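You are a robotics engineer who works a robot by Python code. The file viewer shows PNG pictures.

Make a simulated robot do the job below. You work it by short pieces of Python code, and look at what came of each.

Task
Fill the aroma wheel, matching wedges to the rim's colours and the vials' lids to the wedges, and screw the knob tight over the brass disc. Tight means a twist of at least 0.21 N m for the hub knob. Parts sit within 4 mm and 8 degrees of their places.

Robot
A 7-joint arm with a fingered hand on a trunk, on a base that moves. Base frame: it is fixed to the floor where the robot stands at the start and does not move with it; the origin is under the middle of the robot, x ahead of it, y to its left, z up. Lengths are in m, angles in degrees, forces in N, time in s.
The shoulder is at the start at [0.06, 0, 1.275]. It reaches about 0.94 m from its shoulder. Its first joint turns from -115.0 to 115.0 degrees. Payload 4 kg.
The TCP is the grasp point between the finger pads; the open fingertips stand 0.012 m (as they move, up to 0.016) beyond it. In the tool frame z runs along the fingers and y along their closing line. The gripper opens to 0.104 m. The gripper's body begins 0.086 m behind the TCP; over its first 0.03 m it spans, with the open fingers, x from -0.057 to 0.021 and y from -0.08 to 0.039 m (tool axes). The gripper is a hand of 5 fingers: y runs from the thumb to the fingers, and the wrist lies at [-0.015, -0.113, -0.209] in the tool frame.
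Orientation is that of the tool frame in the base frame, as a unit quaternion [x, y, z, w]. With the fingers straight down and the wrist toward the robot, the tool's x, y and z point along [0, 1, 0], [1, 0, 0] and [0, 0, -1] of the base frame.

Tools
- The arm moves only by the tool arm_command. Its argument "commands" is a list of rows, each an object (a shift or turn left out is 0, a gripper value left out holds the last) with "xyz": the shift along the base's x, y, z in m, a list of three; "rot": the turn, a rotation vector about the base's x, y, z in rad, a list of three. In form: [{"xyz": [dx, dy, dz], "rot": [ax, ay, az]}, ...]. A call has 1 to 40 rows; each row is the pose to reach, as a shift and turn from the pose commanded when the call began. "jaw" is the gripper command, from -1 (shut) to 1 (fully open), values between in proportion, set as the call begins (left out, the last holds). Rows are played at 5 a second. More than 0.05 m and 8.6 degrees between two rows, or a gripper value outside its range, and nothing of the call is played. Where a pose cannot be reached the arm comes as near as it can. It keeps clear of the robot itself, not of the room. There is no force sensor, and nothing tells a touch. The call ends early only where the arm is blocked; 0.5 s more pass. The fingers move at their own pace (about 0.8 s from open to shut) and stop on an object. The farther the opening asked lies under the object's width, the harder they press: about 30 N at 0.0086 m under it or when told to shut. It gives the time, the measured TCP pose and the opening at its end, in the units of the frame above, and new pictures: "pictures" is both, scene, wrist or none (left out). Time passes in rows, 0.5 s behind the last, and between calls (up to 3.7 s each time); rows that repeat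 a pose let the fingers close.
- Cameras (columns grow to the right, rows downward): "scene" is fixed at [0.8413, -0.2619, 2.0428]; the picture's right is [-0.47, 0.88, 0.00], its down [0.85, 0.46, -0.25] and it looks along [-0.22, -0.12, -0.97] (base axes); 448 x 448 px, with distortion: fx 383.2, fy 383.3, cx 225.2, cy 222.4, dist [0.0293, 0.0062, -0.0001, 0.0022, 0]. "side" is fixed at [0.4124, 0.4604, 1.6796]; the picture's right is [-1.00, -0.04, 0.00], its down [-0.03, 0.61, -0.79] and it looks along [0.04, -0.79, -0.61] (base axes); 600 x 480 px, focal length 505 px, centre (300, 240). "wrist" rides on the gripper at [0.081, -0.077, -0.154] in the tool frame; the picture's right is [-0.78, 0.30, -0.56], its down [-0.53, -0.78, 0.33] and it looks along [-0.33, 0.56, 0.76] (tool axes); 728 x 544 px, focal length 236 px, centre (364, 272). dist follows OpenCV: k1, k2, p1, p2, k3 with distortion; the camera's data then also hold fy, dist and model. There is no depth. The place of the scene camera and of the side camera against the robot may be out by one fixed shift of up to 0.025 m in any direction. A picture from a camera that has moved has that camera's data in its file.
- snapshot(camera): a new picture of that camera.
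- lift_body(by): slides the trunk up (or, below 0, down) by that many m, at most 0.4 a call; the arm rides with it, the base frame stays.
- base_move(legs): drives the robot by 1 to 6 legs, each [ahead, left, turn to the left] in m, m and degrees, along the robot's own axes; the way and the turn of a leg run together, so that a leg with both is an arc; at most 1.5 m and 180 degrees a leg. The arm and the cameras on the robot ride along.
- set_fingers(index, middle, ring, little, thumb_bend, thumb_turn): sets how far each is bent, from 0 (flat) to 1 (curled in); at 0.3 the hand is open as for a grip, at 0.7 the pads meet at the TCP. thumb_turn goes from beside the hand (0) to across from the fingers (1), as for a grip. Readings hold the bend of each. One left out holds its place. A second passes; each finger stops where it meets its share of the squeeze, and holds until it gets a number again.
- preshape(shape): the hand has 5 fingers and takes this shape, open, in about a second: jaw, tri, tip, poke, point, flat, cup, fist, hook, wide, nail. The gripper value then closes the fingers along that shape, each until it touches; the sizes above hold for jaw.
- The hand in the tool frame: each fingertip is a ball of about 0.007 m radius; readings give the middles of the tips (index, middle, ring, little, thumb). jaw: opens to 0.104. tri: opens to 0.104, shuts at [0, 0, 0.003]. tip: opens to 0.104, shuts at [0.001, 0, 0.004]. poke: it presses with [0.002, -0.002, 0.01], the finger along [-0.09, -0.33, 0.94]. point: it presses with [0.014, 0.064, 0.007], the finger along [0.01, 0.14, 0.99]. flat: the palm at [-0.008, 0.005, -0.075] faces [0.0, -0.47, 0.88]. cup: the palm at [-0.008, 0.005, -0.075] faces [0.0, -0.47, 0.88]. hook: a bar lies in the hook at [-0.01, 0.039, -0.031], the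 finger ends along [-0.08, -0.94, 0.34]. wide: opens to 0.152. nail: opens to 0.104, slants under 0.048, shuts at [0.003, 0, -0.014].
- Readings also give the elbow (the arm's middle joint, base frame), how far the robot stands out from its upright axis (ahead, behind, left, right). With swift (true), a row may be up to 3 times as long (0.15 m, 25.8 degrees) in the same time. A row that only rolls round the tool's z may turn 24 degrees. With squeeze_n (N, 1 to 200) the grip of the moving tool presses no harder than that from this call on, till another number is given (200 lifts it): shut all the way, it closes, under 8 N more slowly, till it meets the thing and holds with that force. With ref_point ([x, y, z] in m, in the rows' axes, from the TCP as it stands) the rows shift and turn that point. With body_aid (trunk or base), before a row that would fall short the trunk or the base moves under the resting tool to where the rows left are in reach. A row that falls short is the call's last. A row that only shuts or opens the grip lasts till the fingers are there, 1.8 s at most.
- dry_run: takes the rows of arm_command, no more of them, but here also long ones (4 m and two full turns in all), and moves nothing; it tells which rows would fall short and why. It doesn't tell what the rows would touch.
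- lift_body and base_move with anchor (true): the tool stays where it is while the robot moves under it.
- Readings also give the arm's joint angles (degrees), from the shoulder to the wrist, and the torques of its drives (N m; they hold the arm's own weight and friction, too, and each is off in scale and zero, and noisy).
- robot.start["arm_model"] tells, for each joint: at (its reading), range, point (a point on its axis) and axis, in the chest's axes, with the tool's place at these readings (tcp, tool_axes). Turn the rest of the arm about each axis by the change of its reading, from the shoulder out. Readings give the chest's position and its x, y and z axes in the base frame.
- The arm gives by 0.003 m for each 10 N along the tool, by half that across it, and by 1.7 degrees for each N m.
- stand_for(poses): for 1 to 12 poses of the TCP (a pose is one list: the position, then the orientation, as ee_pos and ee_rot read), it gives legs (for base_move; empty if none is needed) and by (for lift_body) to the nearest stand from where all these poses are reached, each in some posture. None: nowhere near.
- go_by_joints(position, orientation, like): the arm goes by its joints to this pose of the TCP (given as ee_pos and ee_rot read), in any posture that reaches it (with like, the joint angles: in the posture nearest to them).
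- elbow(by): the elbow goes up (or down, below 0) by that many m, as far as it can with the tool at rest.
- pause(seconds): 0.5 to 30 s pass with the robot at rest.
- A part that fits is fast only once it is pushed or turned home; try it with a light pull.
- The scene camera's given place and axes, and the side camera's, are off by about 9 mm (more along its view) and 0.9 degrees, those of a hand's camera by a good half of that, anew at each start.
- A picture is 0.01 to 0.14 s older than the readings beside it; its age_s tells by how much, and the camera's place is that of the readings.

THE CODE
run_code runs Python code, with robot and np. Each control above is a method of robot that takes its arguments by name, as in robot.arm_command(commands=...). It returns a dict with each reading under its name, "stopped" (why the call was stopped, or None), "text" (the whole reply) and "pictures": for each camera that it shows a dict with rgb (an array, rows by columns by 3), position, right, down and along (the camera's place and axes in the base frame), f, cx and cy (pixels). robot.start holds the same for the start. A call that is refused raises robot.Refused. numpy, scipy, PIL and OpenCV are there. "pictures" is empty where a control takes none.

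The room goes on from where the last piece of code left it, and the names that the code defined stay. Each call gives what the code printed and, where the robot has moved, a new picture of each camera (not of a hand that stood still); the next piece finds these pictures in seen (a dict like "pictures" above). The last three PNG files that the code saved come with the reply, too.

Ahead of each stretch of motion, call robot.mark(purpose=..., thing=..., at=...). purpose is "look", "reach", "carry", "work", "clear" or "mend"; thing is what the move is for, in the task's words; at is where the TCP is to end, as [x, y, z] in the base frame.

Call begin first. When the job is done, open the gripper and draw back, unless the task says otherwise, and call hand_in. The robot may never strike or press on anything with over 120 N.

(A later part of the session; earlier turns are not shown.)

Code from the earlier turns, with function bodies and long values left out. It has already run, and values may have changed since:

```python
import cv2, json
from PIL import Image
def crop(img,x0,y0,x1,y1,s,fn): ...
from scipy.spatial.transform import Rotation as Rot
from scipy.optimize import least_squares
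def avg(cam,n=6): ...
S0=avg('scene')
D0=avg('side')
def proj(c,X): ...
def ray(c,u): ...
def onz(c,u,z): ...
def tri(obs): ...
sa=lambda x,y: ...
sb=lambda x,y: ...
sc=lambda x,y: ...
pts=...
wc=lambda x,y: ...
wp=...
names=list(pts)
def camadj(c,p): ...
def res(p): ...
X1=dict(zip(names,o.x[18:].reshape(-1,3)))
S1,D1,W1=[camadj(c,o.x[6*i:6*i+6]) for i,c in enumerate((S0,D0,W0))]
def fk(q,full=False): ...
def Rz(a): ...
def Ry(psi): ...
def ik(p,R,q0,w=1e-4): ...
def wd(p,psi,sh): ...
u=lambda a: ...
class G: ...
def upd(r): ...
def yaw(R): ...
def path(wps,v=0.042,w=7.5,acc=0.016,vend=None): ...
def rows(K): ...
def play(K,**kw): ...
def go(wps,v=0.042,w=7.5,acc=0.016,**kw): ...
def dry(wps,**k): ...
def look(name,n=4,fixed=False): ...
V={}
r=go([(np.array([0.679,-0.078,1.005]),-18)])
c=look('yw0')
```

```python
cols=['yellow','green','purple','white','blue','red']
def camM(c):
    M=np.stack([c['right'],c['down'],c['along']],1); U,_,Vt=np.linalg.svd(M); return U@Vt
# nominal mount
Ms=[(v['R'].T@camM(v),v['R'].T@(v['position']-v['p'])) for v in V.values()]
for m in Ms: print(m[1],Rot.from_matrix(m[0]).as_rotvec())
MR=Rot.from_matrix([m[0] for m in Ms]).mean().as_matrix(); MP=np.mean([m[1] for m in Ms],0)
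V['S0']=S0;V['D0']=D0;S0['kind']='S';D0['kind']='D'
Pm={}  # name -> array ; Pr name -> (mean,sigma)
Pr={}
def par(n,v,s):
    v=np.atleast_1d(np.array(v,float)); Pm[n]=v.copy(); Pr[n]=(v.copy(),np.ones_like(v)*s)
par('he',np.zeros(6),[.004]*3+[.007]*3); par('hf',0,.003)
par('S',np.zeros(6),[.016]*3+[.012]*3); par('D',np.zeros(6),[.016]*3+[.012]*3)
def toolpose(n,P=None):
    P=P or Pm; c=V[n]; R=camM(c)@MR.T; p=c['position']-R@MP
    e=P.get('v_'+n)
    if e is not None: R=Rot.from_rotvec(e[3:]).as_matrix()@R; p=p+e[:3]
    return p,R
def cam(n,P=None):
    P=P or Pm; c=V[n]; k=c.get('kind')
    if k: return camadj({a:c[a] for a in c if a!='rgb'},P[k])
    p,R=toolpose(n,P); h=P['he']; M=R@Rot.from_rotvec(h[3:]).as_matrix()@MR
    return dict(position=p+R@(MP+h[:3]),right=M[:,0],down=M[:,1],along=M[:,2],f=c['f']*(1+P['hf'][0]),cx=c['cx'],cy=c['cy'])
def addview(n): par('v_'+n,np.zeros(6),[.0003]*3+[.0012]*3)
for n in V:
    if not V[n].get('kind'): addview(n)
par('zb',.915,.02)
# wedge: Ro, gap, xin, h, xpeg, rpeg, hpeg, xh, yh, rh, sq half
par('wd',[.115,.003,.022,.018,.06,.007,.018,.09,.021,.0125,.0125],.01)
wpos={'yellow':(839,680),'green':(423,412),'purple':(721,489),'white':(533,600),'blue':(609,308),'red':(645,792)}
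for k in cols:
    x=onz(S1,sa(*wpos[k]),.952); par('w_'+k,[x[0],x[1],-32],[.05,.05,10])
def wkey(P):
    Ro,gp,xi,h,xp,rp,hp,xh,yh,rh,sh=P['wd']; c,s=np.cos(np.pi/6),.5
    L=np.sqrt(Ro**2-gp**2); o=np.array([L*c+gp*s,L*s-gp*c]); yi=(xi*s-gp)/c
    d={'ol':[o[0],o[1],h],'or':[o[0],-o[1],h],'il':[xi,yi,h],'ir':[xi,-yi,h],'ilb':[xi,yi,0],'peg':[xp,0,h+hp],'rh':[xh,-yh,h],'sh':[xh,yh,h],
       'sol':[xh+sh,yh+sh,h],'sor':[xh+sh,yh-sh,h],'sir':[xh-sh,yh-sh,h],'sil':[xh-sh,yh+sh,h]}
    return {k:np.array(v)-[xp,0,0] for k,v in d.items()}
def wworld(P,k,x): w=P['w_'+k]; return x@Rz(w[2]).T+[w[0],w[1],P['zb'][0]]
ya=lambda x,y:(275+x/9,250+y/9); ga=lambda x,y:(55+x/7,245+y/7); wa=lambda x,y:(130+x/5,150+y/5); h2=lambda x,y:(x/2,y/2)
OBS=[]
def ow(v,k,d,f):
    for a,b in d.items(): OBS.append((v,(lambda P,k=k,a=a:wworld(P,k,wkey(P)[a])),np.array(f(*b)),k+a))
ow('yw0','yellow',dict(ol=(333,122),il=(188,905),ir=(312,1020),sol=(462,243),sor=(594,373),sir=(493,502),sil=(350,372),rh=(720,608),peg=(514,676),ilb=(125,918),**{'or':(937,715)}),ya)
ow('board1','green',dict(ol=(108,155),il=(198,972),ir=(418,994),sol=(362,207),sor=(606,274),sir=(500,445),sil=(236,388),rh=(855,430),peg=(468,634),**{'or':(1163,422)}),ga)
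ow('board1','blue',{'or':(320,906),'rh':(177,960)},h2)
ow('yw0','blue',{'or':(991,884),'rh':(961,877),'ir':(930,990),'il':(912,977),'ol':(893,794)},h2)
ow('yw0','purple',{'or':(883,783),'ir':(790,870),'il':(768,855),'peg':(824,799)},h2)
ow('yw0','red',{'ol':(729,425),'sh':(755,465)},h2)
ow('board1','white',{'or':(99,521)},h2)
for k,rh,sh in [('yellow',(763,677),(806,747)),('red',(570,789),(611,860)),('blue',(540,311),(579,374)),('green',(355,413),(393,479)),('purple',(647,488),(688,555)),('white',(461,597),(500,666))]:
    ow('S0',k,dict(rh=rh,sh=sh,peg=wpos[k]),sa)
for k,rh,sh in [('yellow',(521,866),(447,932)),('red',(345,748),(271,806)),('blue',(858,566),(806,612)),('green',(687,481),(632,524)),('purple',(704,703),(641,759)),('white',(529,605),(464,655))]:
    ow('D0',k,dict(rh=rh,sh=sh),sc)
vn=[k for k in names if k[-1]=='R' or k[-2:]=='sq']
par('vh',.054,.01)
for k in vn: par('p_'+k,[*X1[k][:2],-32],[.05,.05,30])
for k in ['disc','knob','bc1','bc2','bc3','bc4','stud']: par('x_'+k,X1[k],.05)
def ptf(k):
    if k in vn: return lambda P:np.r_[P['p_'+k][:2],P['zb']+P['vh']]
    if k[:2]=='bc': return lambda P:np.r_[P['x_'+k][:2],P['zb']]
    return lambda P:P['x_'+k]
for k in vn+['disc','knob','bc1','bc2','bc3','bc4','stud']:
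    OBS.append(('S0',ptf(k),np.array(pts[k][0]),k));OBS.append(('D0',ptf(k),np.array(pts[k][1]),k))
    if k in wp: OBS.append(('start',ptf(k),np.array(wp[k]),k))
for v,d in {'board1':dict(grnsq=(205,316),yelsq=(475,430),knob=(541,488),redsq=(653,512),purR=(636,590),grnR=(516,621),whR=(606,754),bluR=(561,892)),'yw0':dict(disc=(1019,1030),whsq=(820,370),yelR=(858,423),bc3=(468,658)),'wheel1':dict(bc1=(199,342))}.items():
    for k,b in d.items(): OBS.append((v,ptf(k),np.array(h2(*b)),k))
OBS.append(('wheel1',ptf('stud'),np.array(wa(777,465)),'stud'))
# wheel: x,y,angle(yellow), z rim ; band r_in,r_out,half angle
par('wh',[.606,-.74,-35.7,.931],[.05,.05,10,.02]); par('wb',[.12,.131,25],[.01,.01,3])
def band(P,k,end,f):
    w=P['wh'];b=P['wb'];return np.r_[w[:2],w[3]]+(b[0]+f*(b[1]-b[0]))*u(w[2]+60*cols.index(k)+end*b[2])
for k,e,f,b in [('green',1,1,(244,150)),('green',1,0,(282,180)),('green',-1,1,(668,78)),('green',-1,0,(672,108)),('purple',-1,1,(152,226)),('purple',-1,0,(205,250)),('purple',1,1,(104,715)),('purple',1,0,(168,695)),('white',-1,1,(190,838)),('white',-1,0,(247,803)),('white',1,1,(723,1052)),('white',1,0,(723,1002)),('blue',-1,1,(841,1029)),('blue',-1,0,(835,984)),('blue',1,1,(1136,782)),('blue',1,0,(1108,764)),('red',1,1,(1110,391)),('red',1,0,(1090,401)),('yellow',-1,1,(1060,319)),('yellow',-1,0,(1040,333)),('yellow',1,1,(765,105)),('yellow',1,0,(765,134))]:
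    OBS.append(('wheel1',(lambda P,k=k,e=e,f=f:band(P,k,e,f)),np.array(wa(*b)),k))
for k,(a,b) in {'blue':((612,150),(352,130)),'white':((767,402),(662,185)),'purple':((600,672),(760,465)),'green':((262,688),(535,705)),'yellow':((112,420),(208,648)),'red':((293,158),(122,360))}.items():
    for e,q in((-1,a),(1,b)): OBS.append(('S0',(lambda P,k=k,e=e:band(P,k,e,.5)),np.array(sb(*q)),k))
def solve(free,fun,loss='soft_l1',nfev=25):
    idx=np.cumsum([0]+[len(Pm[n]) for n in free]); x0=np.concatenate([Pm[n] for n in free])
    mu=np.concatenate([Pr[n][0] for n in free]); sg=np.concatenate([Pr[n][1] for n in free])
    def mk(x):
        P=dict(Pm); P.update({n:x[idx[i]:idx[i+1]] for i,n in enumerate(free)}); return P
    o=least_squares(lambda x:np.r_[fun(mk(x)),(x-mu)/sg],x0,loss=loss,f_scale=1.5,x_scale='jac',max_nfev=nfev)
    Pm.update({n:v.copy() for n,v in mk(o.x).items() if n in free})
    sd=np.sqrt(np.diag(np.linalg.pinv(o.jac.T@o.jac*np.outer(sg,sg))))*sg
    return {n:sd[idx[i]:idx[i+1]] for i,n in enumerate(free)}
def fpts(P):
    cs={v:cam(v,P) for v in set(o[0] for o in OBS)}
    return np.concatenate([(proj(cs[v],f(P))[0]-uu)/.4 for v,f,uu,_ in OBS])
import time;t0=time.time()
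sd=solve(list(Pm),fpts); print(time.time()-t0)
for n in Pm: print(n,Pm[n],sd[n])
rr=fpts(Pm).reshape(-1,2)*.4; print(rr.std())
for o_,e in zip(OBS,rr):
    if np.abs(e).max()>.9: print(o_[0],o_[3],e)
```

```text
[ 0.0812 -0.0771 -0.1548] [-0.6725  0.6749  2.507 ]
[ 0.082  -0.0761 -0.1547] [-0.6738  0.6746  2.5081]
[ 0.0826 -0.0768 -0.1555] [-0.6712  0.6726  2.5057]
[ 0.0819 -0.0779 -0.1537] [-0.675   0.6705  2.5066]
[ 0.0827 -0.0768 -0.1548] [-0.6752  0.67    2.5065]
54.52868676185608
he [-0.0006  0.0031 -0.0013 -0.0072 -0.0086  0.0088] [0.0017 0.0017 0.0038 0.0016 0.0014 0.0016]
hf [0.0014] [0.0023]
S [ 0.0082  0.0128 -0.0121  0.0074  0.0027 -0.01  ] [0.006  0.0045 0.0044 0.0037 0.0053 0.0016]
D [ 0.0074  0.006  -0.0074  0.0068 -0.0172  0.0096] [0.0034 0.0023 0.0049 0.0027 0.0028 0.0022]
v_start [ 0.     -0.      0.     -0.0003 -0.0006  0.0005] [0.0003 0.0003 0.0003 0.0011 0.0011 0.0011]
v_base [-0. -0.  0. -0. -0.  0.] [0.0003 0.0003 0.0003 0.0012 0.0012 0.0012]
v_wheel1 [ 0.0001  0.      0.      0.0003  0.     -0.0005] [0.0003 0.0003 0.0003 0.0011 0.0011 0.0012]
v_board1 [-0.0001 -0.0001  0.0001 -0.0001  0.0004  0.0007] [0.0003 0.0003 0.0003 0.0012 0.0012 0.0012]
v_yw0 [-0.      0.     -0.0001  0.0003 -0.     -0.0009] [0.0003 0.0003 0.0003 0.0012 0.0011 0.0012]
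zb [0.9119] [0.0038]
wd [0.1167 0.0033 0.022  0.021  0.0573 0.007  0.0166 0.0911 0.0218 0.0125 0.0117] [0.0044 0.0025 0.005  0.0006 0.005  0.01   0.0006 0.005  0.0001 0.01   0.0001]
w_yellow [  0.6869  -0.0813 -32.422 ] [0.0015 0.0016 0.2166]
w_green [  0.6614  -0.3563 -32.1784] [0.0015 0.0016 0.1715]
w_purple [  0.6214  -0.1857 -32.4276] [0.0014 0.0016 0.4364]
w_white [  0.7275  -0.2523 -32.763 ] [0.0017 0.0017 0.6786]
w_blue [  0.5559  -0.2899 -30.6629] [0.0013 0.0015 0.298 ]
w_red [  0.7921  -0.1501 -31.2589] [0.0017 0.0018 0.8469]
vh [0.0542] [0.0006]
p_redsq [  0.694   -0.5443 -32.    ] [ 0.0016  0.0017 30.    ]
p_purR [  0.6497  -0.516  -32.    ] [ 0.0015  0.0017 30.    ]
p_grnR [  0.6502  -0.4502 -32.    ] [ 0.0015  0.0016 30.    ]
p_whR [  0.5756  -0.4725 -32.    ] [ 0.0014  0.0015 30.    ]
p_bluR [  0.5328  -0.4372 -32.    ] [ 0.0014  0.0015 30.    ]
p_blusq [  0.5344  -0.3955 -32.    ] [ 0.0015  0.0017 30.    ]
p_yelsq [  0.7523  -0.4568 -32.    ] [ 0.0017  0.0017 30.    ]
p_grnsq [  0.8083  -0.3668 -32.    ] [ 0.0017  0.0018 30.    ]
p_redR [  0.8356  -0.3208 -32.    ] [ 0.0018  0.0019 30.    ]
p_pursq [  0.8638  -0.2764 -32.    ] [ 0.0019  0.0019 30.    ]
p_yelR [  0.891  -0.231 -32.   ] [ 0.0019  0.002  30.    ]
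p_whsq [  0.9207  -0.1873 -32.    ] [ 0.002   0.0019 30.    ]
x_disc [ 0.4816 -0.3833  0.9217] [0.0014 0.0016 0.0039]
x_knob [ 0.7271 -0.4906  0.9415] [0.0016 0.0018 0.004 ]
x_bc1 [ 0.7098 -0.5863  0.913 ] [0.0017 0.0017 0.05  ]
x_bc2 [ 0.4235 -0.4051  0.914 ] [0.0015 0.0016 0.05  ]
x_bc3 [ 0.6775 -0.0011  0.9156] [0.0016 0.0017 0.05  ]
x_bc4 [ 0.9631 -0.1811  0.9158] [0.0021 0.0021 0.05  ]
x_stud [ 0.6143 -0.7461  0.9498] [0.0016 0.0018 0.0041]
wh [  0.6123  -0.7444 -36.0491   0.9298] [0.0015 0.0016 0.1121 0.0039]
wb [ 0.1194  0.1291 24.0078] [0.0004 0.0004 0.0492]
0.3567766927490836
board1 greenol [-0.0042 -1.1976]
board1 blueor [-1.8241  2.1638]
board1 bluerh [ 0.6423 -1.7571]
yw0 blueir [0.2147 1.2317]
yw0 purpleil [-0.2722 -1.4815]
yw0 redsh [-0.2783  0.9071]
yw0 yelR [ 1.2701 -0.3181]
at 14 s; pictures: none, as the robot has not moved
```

```python
from scipy.ndimage import map_coordinates, gaussian_filter
def Rz(a):
    c,s=np.cos(np.radians(a)),np.sin(np.radians(a)); return np.array([[c,-s,0],[s,c,0],[0,0,1.]])
def seg(a,b,n,m=.08):
    a=np.array(a,float);b=np.array(b,float);t=np.linspace(m,1-m,n)[:,None];d=(b-a)/np.linalg.norm(b-a); return a+t*(b-a),np.tile(d,(n,1))
def arc(c,r,a0,a1,n):
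    a=np.radians(a0+(a1-a0)*(np.arange(n)+.5)/n); z=0*a; return np.array(c,float)+r*np.stack([np.cos(a),np.sin(a),z],1),np.stack([-np.sin(a),np.cos(a),z],1)
# each curve: pts, tangent (ccw => outward normal = t x z), flag (0 always,1 camera-facing only)
def pack(L): return np.vstack([l[0][0] for l in L]),np.vstack([l[0][1] for l in L]),np.concatenate([[l[1]]*len(l[0][0]) for l in L])
def wedge_local(P):
    K=wkey(P);Ro,gp,xi,h,xp,rp,hp,xh,yh,rh,sh=P['wd'];a=30-np.degrees(gp/Ro)-1.5;dz=np.array([0,0,h]);L=[]
    for d,fl in((0*dz,0),(dz,1)):
        L+=[(seg(K['ir']-d,K['or']-d,24),fl),(arc(np.array([-xp,0,h])-d,Ro,-a,a,26),fl),(seg(K['ol']-d,K['il']-d,24),fl),(seg(K['il']-d,K['ir']-d,6,.15),fl)]
    L+=[(arc(K['rh'],rh,0,360,24),0)]
    for p,q in(('sir','sor'),('sor','sol'),('sol','sil'),('sil','sir')): L+=[(seg(K[p],K[q],7,.15),0)]
    L+=[(arc(K['peg'],rp,0,360,12),0),(arc([0,0,h],rp,0,360,12),1)]
    return pack(L)
# vial dims: lid half/radius, body half/radius, lid height
par('vr',[.0118,.0108,.012],.004); par('vs',[.0105,.0098,.012],.004)
def sqr(hf,z,n=6):
    c=[np.array([x*hf,y*hf,z]) for x,y in((1,-1),(1,1),(-1,1),(-1,-1))]; return [seg(c[i],c[(i+1)%4],n,.15) for i in range(4)]
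def vial_local(P,k,cp=None):
    H=P['vh'][0]
    if k[-1]=='R':
        a,b,l=P['vr']; L=[(arc([0,0,H],a,0,360,24),0),(arc([0,0,H-l],a,0,360,24),1),(arc([0,0,0],b,0,360,24),1)]
        if cp is not None:
            az=np.degrees(np.arctan2(cp[1],cp[0])); d=np.hypot(cp[0],cp[1]); 
            for s in(-1,1):
                e=u(az+s*np.degrees(np.arccos(min(b/d,1))))*b; L+=[(seg(e,e+[0,0,H-l],8,.1),2)]
        return pack(L)
    a,b,l=P['vs']; L=[(s,0) for s in sqr(a,H)]+[(s,1) for s in sqr(a,H-l)]+[(s,1) for s in sqr(b,0)]
    for x,y in((1,-1),(1,1),(-1,1),(-1,-1)): L+=[(seg([x*b,y*b,0],[x*b,y*b,H-l],8,.1),3)]
    return pack(L)
par('hub',[.017,.938,.003,.95],[.005,.02,.003,.02])  # hub r, z top, stud r, z top
def wheel_local(P):
    ri,ro,ha=P['wb'];L=[];z=P['wh'][3]
    for i in range(6):
        a=60*i; L+=[(arc([0,0,z],ro,a-ha+1,a+ha-1,20),0),(arc([0,0,z],ri,a-ha+1,a+ha-1,20),0)]
        for e in(-1,1): L+=[(seg(u(a+e*ha)*ri+[0,0,z],u(a+e*ha)*ro+[0,0,z],5,.25),0)]
    L+=[(arc([0,0,P['hub'][1]],P['hub'][0],0,360,30),0)]
    return pack(L)
par('dd',[.029,.006,.004],[.005,.004,.003]) # disc r, thickness, hole r
def disc_local(P):
    r,t,rh=P['dd']; return pack([(arc([0,0,t],r,0,360,48),0),(arc([0,0,t],rh,0,360,12),0),(arc([0,0,0],r,0,360,48),1)])
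par('p_disc',[*Pm['x_disc'][:2],0],[.05,.05,1e-3]); par('dz',0,.005)
def objpose(P,name):
    """name -> R,t in world. w_* wedges on the board, p_* vials/disc on the board, q_* 6-dof"""
    if name=='wh': w=P['wh']; return Rz(w[2]),np.array([w[0],w[1],0])
    w=P[name]
    if name[0] in 'wp': return Rz(w[2]),np.array([w[0],w[1],P['zb'][0]+(P['dz'][0] if name=='p_disc' else 0)])
    if name[0] in 'WP': return Rz(w[2]),np.array([w[0],w[1],P['zf'][0]])
    return Rot.from_rotvec([w[3],w[4],0]).as_matrix()@Rz(w[5]),w[:3]
def model(P,name,cp,cache=None):
    R,t=objpose(P,name); k=name.split('_')[1] if '_' in name else name
    cache={} if cache is None else cache
    if k in cols:
        if 'w' not in cache: cache['w']=wedge_local(P)
        m=cache['w']
    elif k=='wh':
        if 'wh' not in cache: cache['wh']=wheel_local(P)
        m=cache['wh']
    elif k=='disc': m=disc_local(P)
    elif k=='knob': m=knob_local(P,R.T@(cp-t))
    elif k[-1]=='R': m=vial_local(P,k,R.T@(cp-t))
    else:
        if 'sq' not in cache: cache['sq']=vial_local(P,k)
        m=cache['sq']
    return m[0]@R.T+t,m[1]@R.T,m[2],R,t
HP=np.array([(728,544),(728,318),(640,320),(608,330),(520,252),(470,222),(432,215),(400,236),(372,256),(356,284),(360,300),(378,302),(378,325),(370,338),(340,332),(330,350),(338,372),(366,382),(385,392),(410,385),(456,362),(490,420),(528,458),(530,510),(542,544)],np.int32)
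def getmask(n):
    c=V[n]
    if 'mask' not in c:
        m=np.ones(c['rgb'].shape[:2],np.uint8)
        if not c.get('kind'): cv2.fillPoly(m,[HP],0)
        c['mask']=m
    return c['mask']
def prep(n):
    c=V[n]
    if 'im' not in c: c['im']=gaussian_filter(c['rgb'].astype(np.float32),(.6,.6,0))
    return c['im']
def samp(im,uv):
    return np.stack([map_coordinates(im[...,i],[uv[...,1]-.5,uv[...,0]-.5],order=1,mode='nearest') for i in range(3)],-1)
def measure(v,name,rng=2.5,thr=5,zmin=None,sel=None):
    c=cam(v);X,T,F,R,t=model(Pm,name,c['position']); uv=proj(c,X); tv=proj(c,X+T*1e-4)-uv; tl=np.linalg.norm(tv,axis=1); tv/=tl[:,None]+1e-12; nv=np.stack([tv[:,1],-tv[:,0]],1)
    vd=c['position']-X; vd/=np.linalg.norm(vd,axis=1)[:,None]; N=np.cross(T,R[:,2])
    ok=(X-c['position'])@c['along']>.03; ok&=(F!=1)|(np.sum(N*vd,1)>.12)
    if (F==3).any():
        l=(X-t)@R; d=vd@R; ok&=(F!=3)|((np.sign(l[:,0])*d[:,0]>.05)|(np.sign(l[:,1])*d[:,1]>.05))
    if (F>=2).any(): ok&=(F<2)|(np.abs(vd@R[:,2])<.97)
    if zmin is not None: ok&=X[:,2]>zmin
    if sel is not None: ok&=sel(X,F)
    im=prep(v);m=getmask(v);H,W=m.shape
    ok&=(uv[:,0]>4)&(uv[:,0]<W-4)&(uv[:,1]>4)&(uv[:,1]<H-4)
    ok&=m[np.clip(uv[:,1],0,H-1).astype(int),np.clip(uv[:,0],0,W-1).astype(int)]>0
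    I=np.where(ok)[0]
    if not len(I): return None
    s=np.arange(-rng-.5,rng+.51,.125); B=uv[I,None]+s[None,:,None]*nv[I,None]
    pr=np.mean([samp(im,B+a*tv[I,None]) for a in(-1,0,1)],0)
    d=pr[:,8:]-pr[:,:-8]; lum=d.mean(-1,keepdims=True); gm=np.sqrt((lum[...,0]**2)*.5+((d-lum)**2).sum(-1)); ss=s[4:-4]
    sc_=gm*np.exp(-.5*(ss/(rng*.9))**2); pk=np.zeros_like(gm,bool); pk[:,1:-1]=(gm[:,1:-1]>=gm[:,2:])&(gm[:,1:-1]>=gm[:,:-2]); j=np.argmax(sc_*pk,1); n_=np.arange(len(I))
    good=pk[n_,j]&(gm[n_,j]>thr)
    # centroid of the peak
    wgt=np.clip(gm-.6*gm[n_,j][:,None],0,None)*(np.abs(ss[None]-ss[j][:,None])<1.01); off=(wgt*ss).sum(1)/(wgt.sum(1)+1e-9)
    I=I[good]; 
    if len(I)<4: return None
    return dict(v=v,name=name,I=I,q=uv[I]+off[good,None]*nv[I],n=nv[I])
def fedge(E,sig=.6):
    def f(P):
        cs={v:cam(v,P) for v in set(e['v'] for e in E)};ch={}
        return np.concatenate([np.sum((proj(cs[e['v']],model(P,e['name'],cs[e['v']]['position'],ch)[0][e['I']])-e['q'])*e['n'],1)/sig for e in E])
    return f
def overlay(v,objs,box=None,s=4,fn='a.png',E=None,extra=None):
    c=cam(v);im=V[v]['rgb']; x0,y0,x1,y1=box or (0,0,im.shape[1],im.shape[0])
    o=cv2.resize(im[y0:y1,x0:x1],None,fx=s,fy=s,interpolation=cv2.INTER_CUBIC)
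    def dots(uv,col,r=1):
        for p in uv:
            if np.abs(p).max()<5000: cv2.circle(o,(int((p[0]-x0)*s),int((p[1]-y0)*s)),r,col,-1)
    for name in objs:
        X,T,F,R,t=model(Pm,name,c['position']); ok=((F!=1)|(np.sum(np.cross(T,R[:,2])*(c['position']-X),1)>0))&((X-c['position'])@c['along']>.03); dots(proj(c,X[ok]),(0,255,255),1 if s<5 else 2)
    for e in E or []:
        if e['v']==v: dots(e['q'],(255,0,255))
    if extra is not None: dots(proj(c,extra),(0,255,0),1)
    if fn: Image.fromarray(o).save(fn)
    return o
def tipsX(v):
    p,R=toolpose(v);c=cam(v);out=[]
    for t in V[v]['tips'][[0,4]]:
        x=p+R@t;d=x-c['position'];d/=np.linalg.norm(d);a=np.cross(d,[0,0,1]);a/=np.linalg.norm(a);b=np.cross(d,a)
        out+=[x+.007*(a*np.cos(w)+b*np.sin(w)) for w in np.linspace(0,6.28,40)]
    return np.array(out)
allo=['w_'+k for k in cols]+['p_'+k for k in vn]+['p_disc']
overlay('board1',allo,(0,90,360,544),3,'a.png')
overlay('yw0',allo,(270,160,540,544),4,'b.png',extra=tipsX('yw0'))
overlay('wheel1',['wh'],(130,150,420,390),5,'c.png',extra=tipsX('wheel1'))
```

```text
at 14 s; pictures: a.png, b.png, c.png
```

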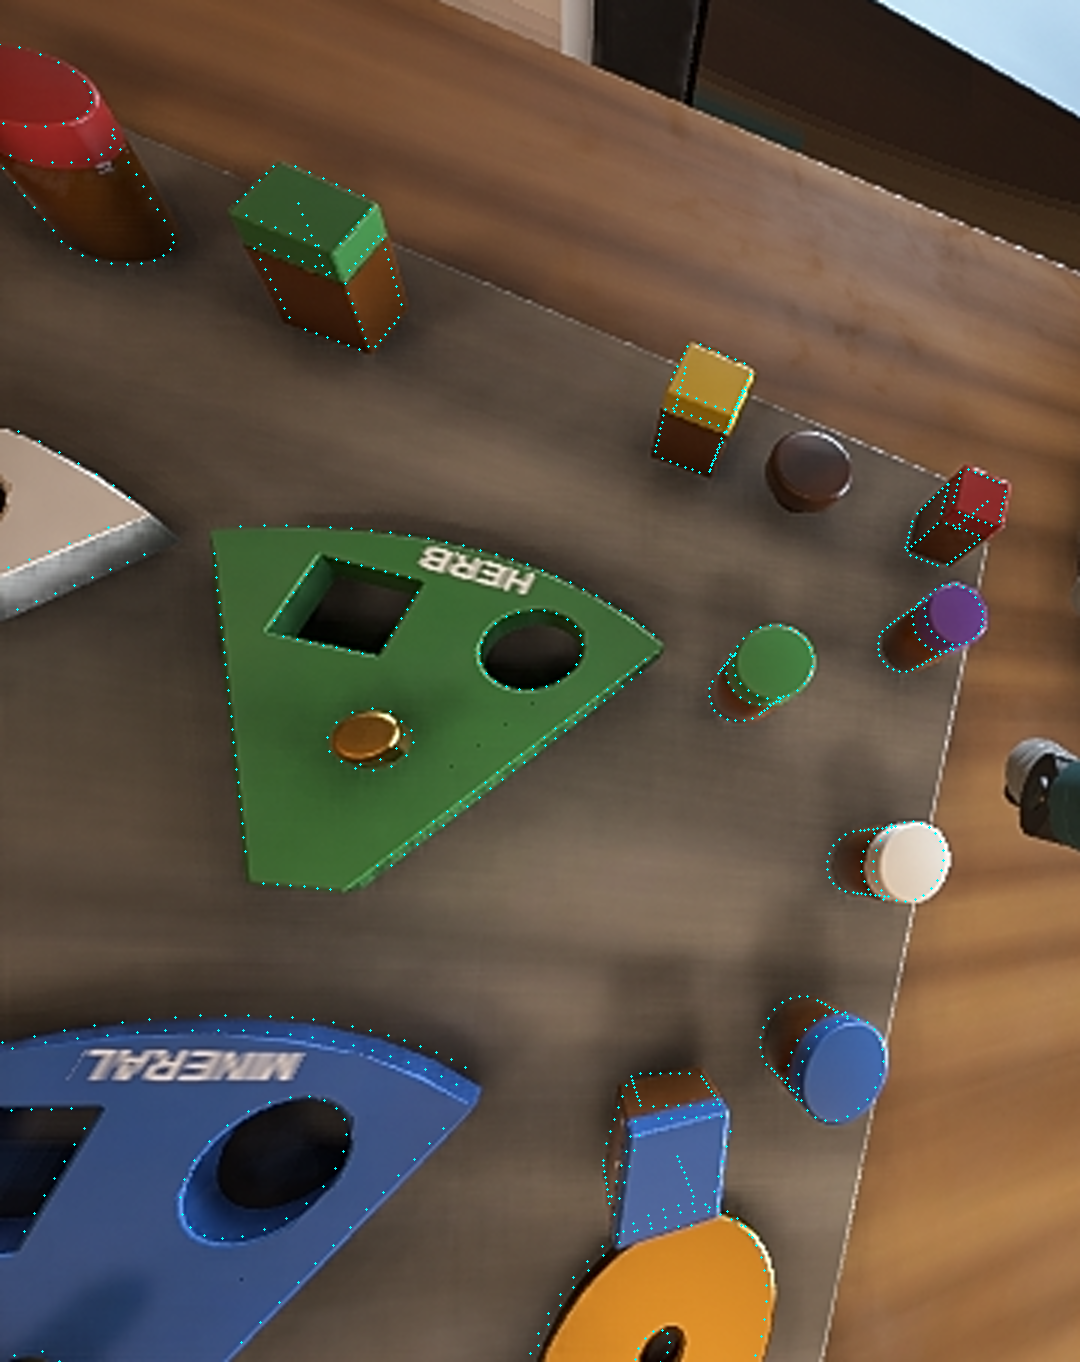

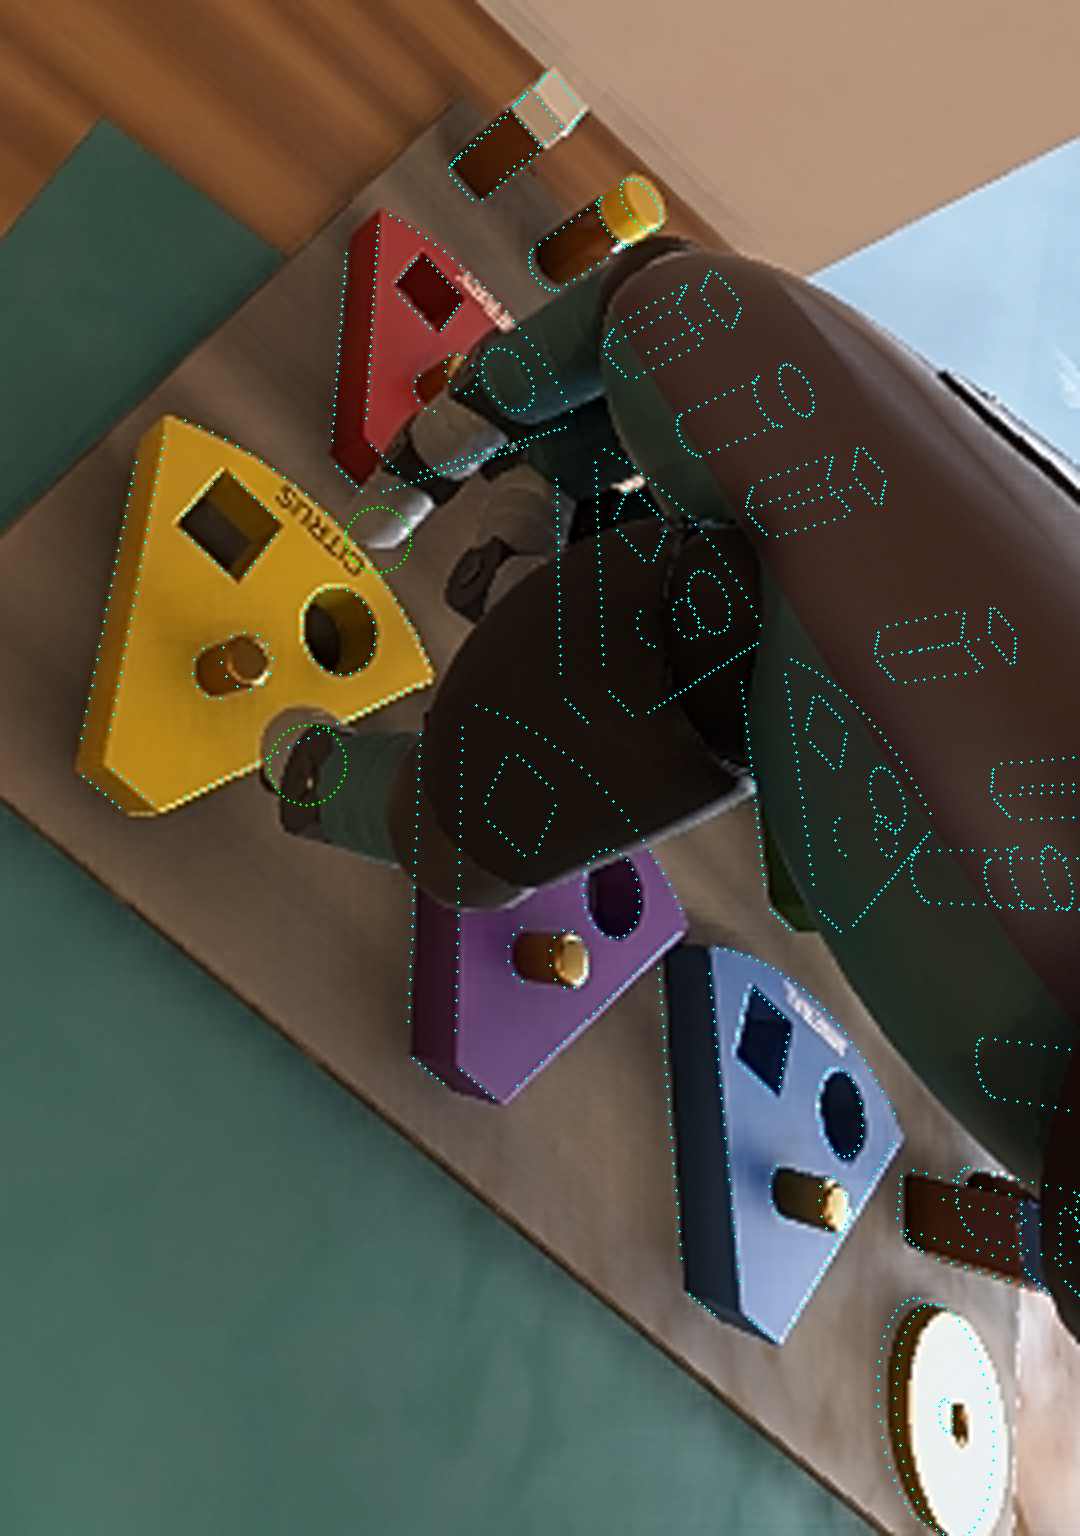

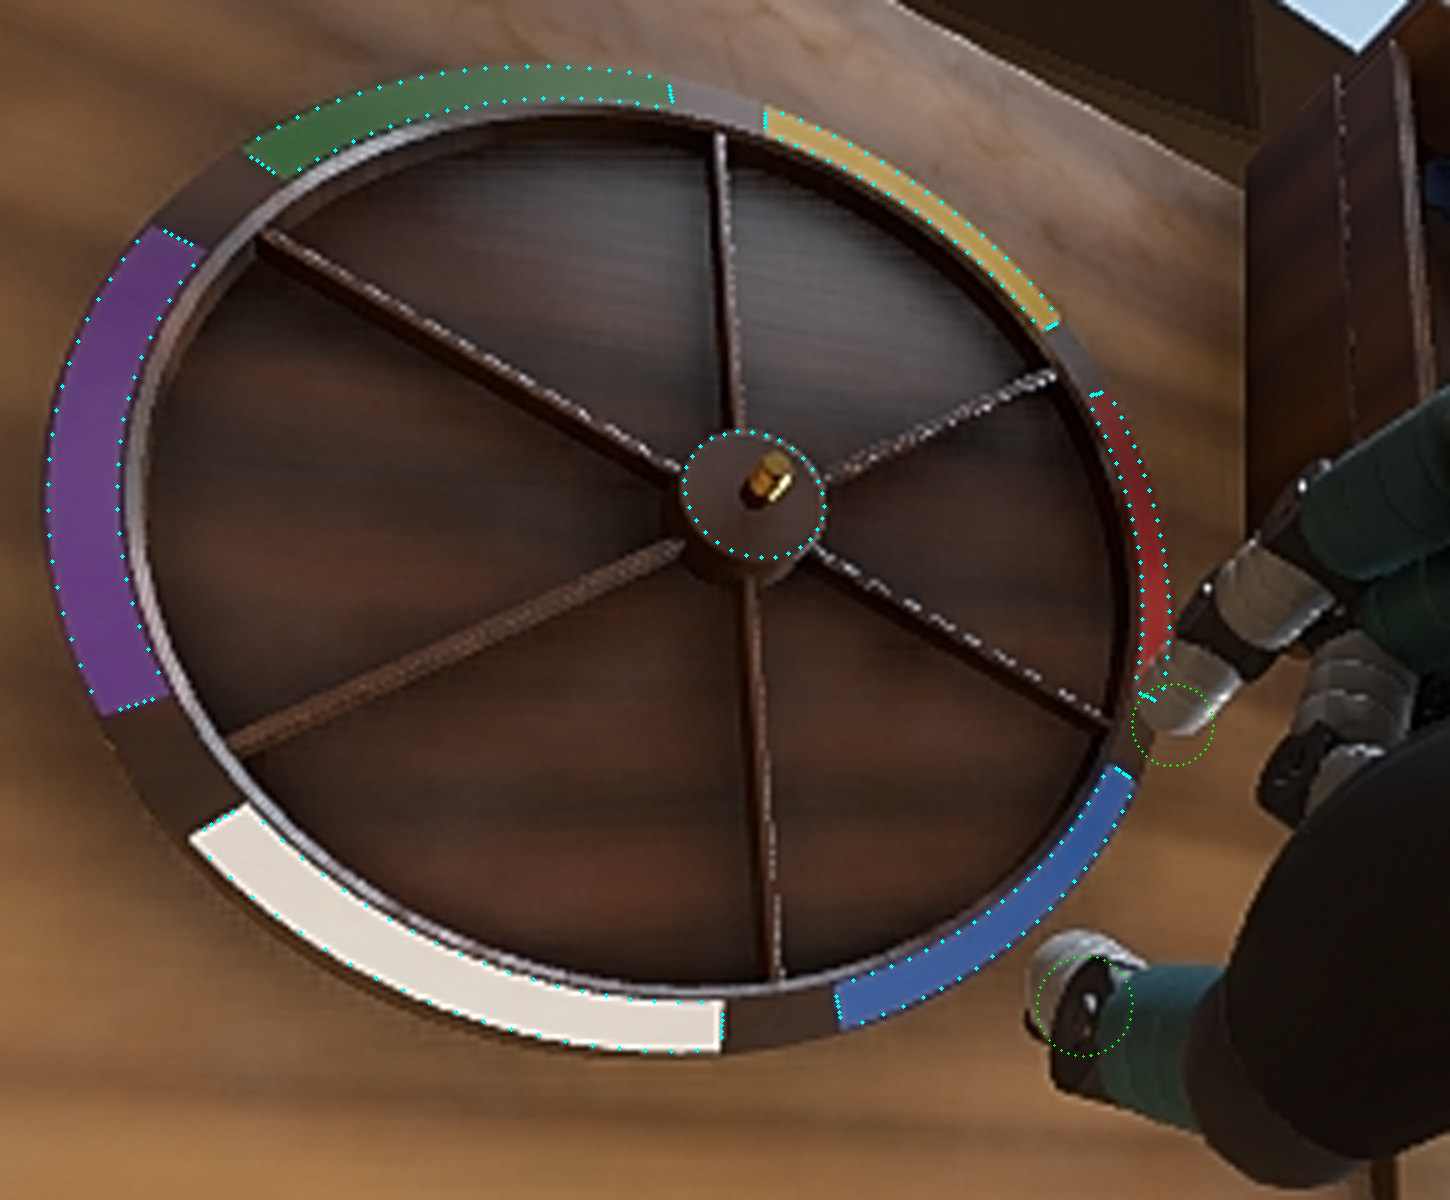

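```python
TIPS=[('wheel1',0,np.array(wa(1178,699))),('wheel1',4,np.array(wa(1075,978)))]
def ftips(P):
    r=[]
    for v,i,q in TIPS:
        p,R=toolpose(v,P); r+=list((proj(cam(v,P),p+R@V[v]['tips'][i])[0]-q)/.7)
    return np.array(r)
Pm['dz'][:]=.003; Pm['wd'][5]=.0062
vis={'S0':allo+['wh'],'D0':allo+['wh'],'start':['w_'+k for k in cols]+['p_disc','p_whsq','p_grnsq','p_yelsq','p_blusq','p_bluR'],'base':['wh','p_disc','p_bluR','p_whR','p_purR','p_redsq','p_blusq','w_blue'],
'wheel1':['wh','p_redsq'],'board1':['w_green','w_blue','w_white','p_disc']+['p_'+k for k in('redR','grnsq','yelsq','redsq','purR','grnR','whR','bluR','blusq')],'yw0':['w_yellow','w_red','w_purple','w_blue','p_disc','p_whsq','p_yelR']}
def measall(vis,rng=2.5,**k): return [e for v in vis for o in vis[v] for e in [measure(v,o,rng,**k)] if e]
free=[n for n in Pm if n[:2]!='x_']
t0=time.time()
for it,rng in enumerate((3,2,1.5)):
    E=measall(vis,rng); fe=fedge(E,.8)
    sd=solve(free,lambda P:np.r_[fe(P),ftips(P)*2],loss='cauchy' if it else 'soft_l1',nfev=6); r_=fe(Pm)*.8
    print(it,len(r_),np.median(np.abs(r_)),time.time()-t0)
for n in free: print(n,Pm[n],sd[n])
print(ftips(Pm)*.7)
overlay('board1',allo,(0,90,360,544),3,'a.png')
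overlay('yw0',vis['yw0'],(270,160,540,544),4,'b.png',extra=tipsX('yw0'))
overlay('wheel1',['wh'],(130,150,420,390),5,'c.png',extra=tipsX('wheel1'))
```

```text
0 8330 0.2469964384341346 13.436995267868042
1 8237 0.18111684774783054 29.602998733520508
2 8263 0.16711499835685417 44.387105226516724
he [-0.0049  0.0013  0.0008 -0.003  -0.0064  0.0032] [0.0011 0.0013 0.0022 0.0011 0.0009 0.0035]
hf [0.0046] [0.0019]
S [-0.0044  0.0115 -0.0194  0.007  -0.0019 -0.0068] [0.0042 0.0028 0.0025 0.0018 0.0032 0.0034]
D [ 0.0053  0.0018 -0.0122  0.005  -0.0122  0.0099] [0.0043 0.0017 0.0025 0.0009 0.001  0.0034]
v_start [-0.0001 -0.0018 -0.      0.0004 -0.0017 -0.0007] [0.0003 0.0023 0.0003 0.001  0.0011 0.0011]
v_base [ 0.0002 -0.0039 -0.      0.0022 -0.0001  0.0018] [0.0004 0.0025 0.0003 0.0015 0.0009 0.002 ]
v_wheel1 [-0.     -0.0001 -0.0014 -0.0005  0.0006 -0.0022] [0.0003 0.0003 0.0006 0.0011 0.0012 0.0018]
v_board1 [-0.0012  0.0001  0.0003 -0.0006  0.0006 -0.0004] [0.0011 0.0003 0.0004 0.0012 0.0011 0.0011]
v_yw0 [-0.0039 -0.0002 -0.      0.0004  0.0003 -0.0038] [0.0022 0.0003 0.0003 0.0011 0.0009 0.0014]
zb [0.912] [0.0023]
wd [0.1173 0.0037 0.0235 0.0193 0.059  0.006  0.0164 0.0928 0.0219 0.0122 0.0114] [0.0017 0.0009 0.0017 0.0001 0.0017 0.0001 0.0002 0.0017 0.0001 0.0001 0.0001]
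w_yellow [  0.6796  -0.0838 -32.1879] [0.0027 0.0014 0.2559]
w_green [  0.6556  -0.3574 -32.0588] [0.0019 0.0014 0.2414]
w_purple [  0.6146  -0.1884 -32.0529] [0.0023 0.0013 0.2983]
w_white [  0.7203  -0.2541 -32.3925] [0.0023 0.0015 0.3212]
w_blue [  0.5501  -0.2913 -32.1561] [0.002  0.0013 0.2368]
w_red [  0.7844  -0.1514 -32.0471] [0.0026 0.0016 0.3061]
vh [0.0526] [0.0002]
p_redsq [  0.689   -0.5458 -32.966 ] [0.0015 0.0015 0.69  ]
p_purR [  0.6444  -0.5184 -31.6013] [ 0.0015  0.0014 23.5742]
p_grnR [  0.6445  -0.4516 -37.4366] [0.0017 0.0014 6.0983]
p_whR [  0.5696  -0.4752 -39.7402] [0.0015 0.0013 8.5817]
p_bluR [  0.5264  -0.4394 -31.6039] [0.0016 0.0012 7.2191]
p_blusq [  0.528   -0.3967 -21.1998] [0.0017 0.0012 0.7   ]
p_yelsq [  0.745   -0.4567 -33.7845] [0.0017 0.0016 1.0591]
p_grnsq [  0.8011  -0.3668 -32.5195] [0.002  0.0017 0.6738]
p_redR [  0.8291  -0.3222 -30.681 ] [0.0022 0.0018 4.3858]
p_pursq [  0.857   -0.2777 -32.0274] [0.0024 0.0018 1.7775]
p_yelR [  0.8848  -0.233  -34.2845] [0.0025 0.0019 4.7499]
p_whsq [  0.9129  -0.1881 -32.8415] [0.0027 0.0019 1.3751]
wh [  0.6072  -0.7452 -35.92     0.9266] [0.0011 0.0014 0.2032 0.0023]
wb [ 0.1176  0.1286 24.1064] [0.0002 0.0002 0.0536]
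vr [0.0119 0.0114 0.0138] [0.0002 0.0001 0.0002]
vs [0.0107 0.0107 0.0135] [0.0001 0.0001 0.0002]
hub [0.018  0.9344 0.003  0.95  ] [0.0002 0.0023 0.003  0.02  ]
dd [0.0285 0.0072 0.0044] [0.0001 0.0003 0.0003]
p_disc [ 0.4751 -0.3862 -0.    ] [0.0017 0.0012 0.001 ]
dz [-0.0006] [0.0003]
[-1.704   0.4641  0.4382  0.7043]
at 14 s; pictures: a.png, b.png, c.png
```

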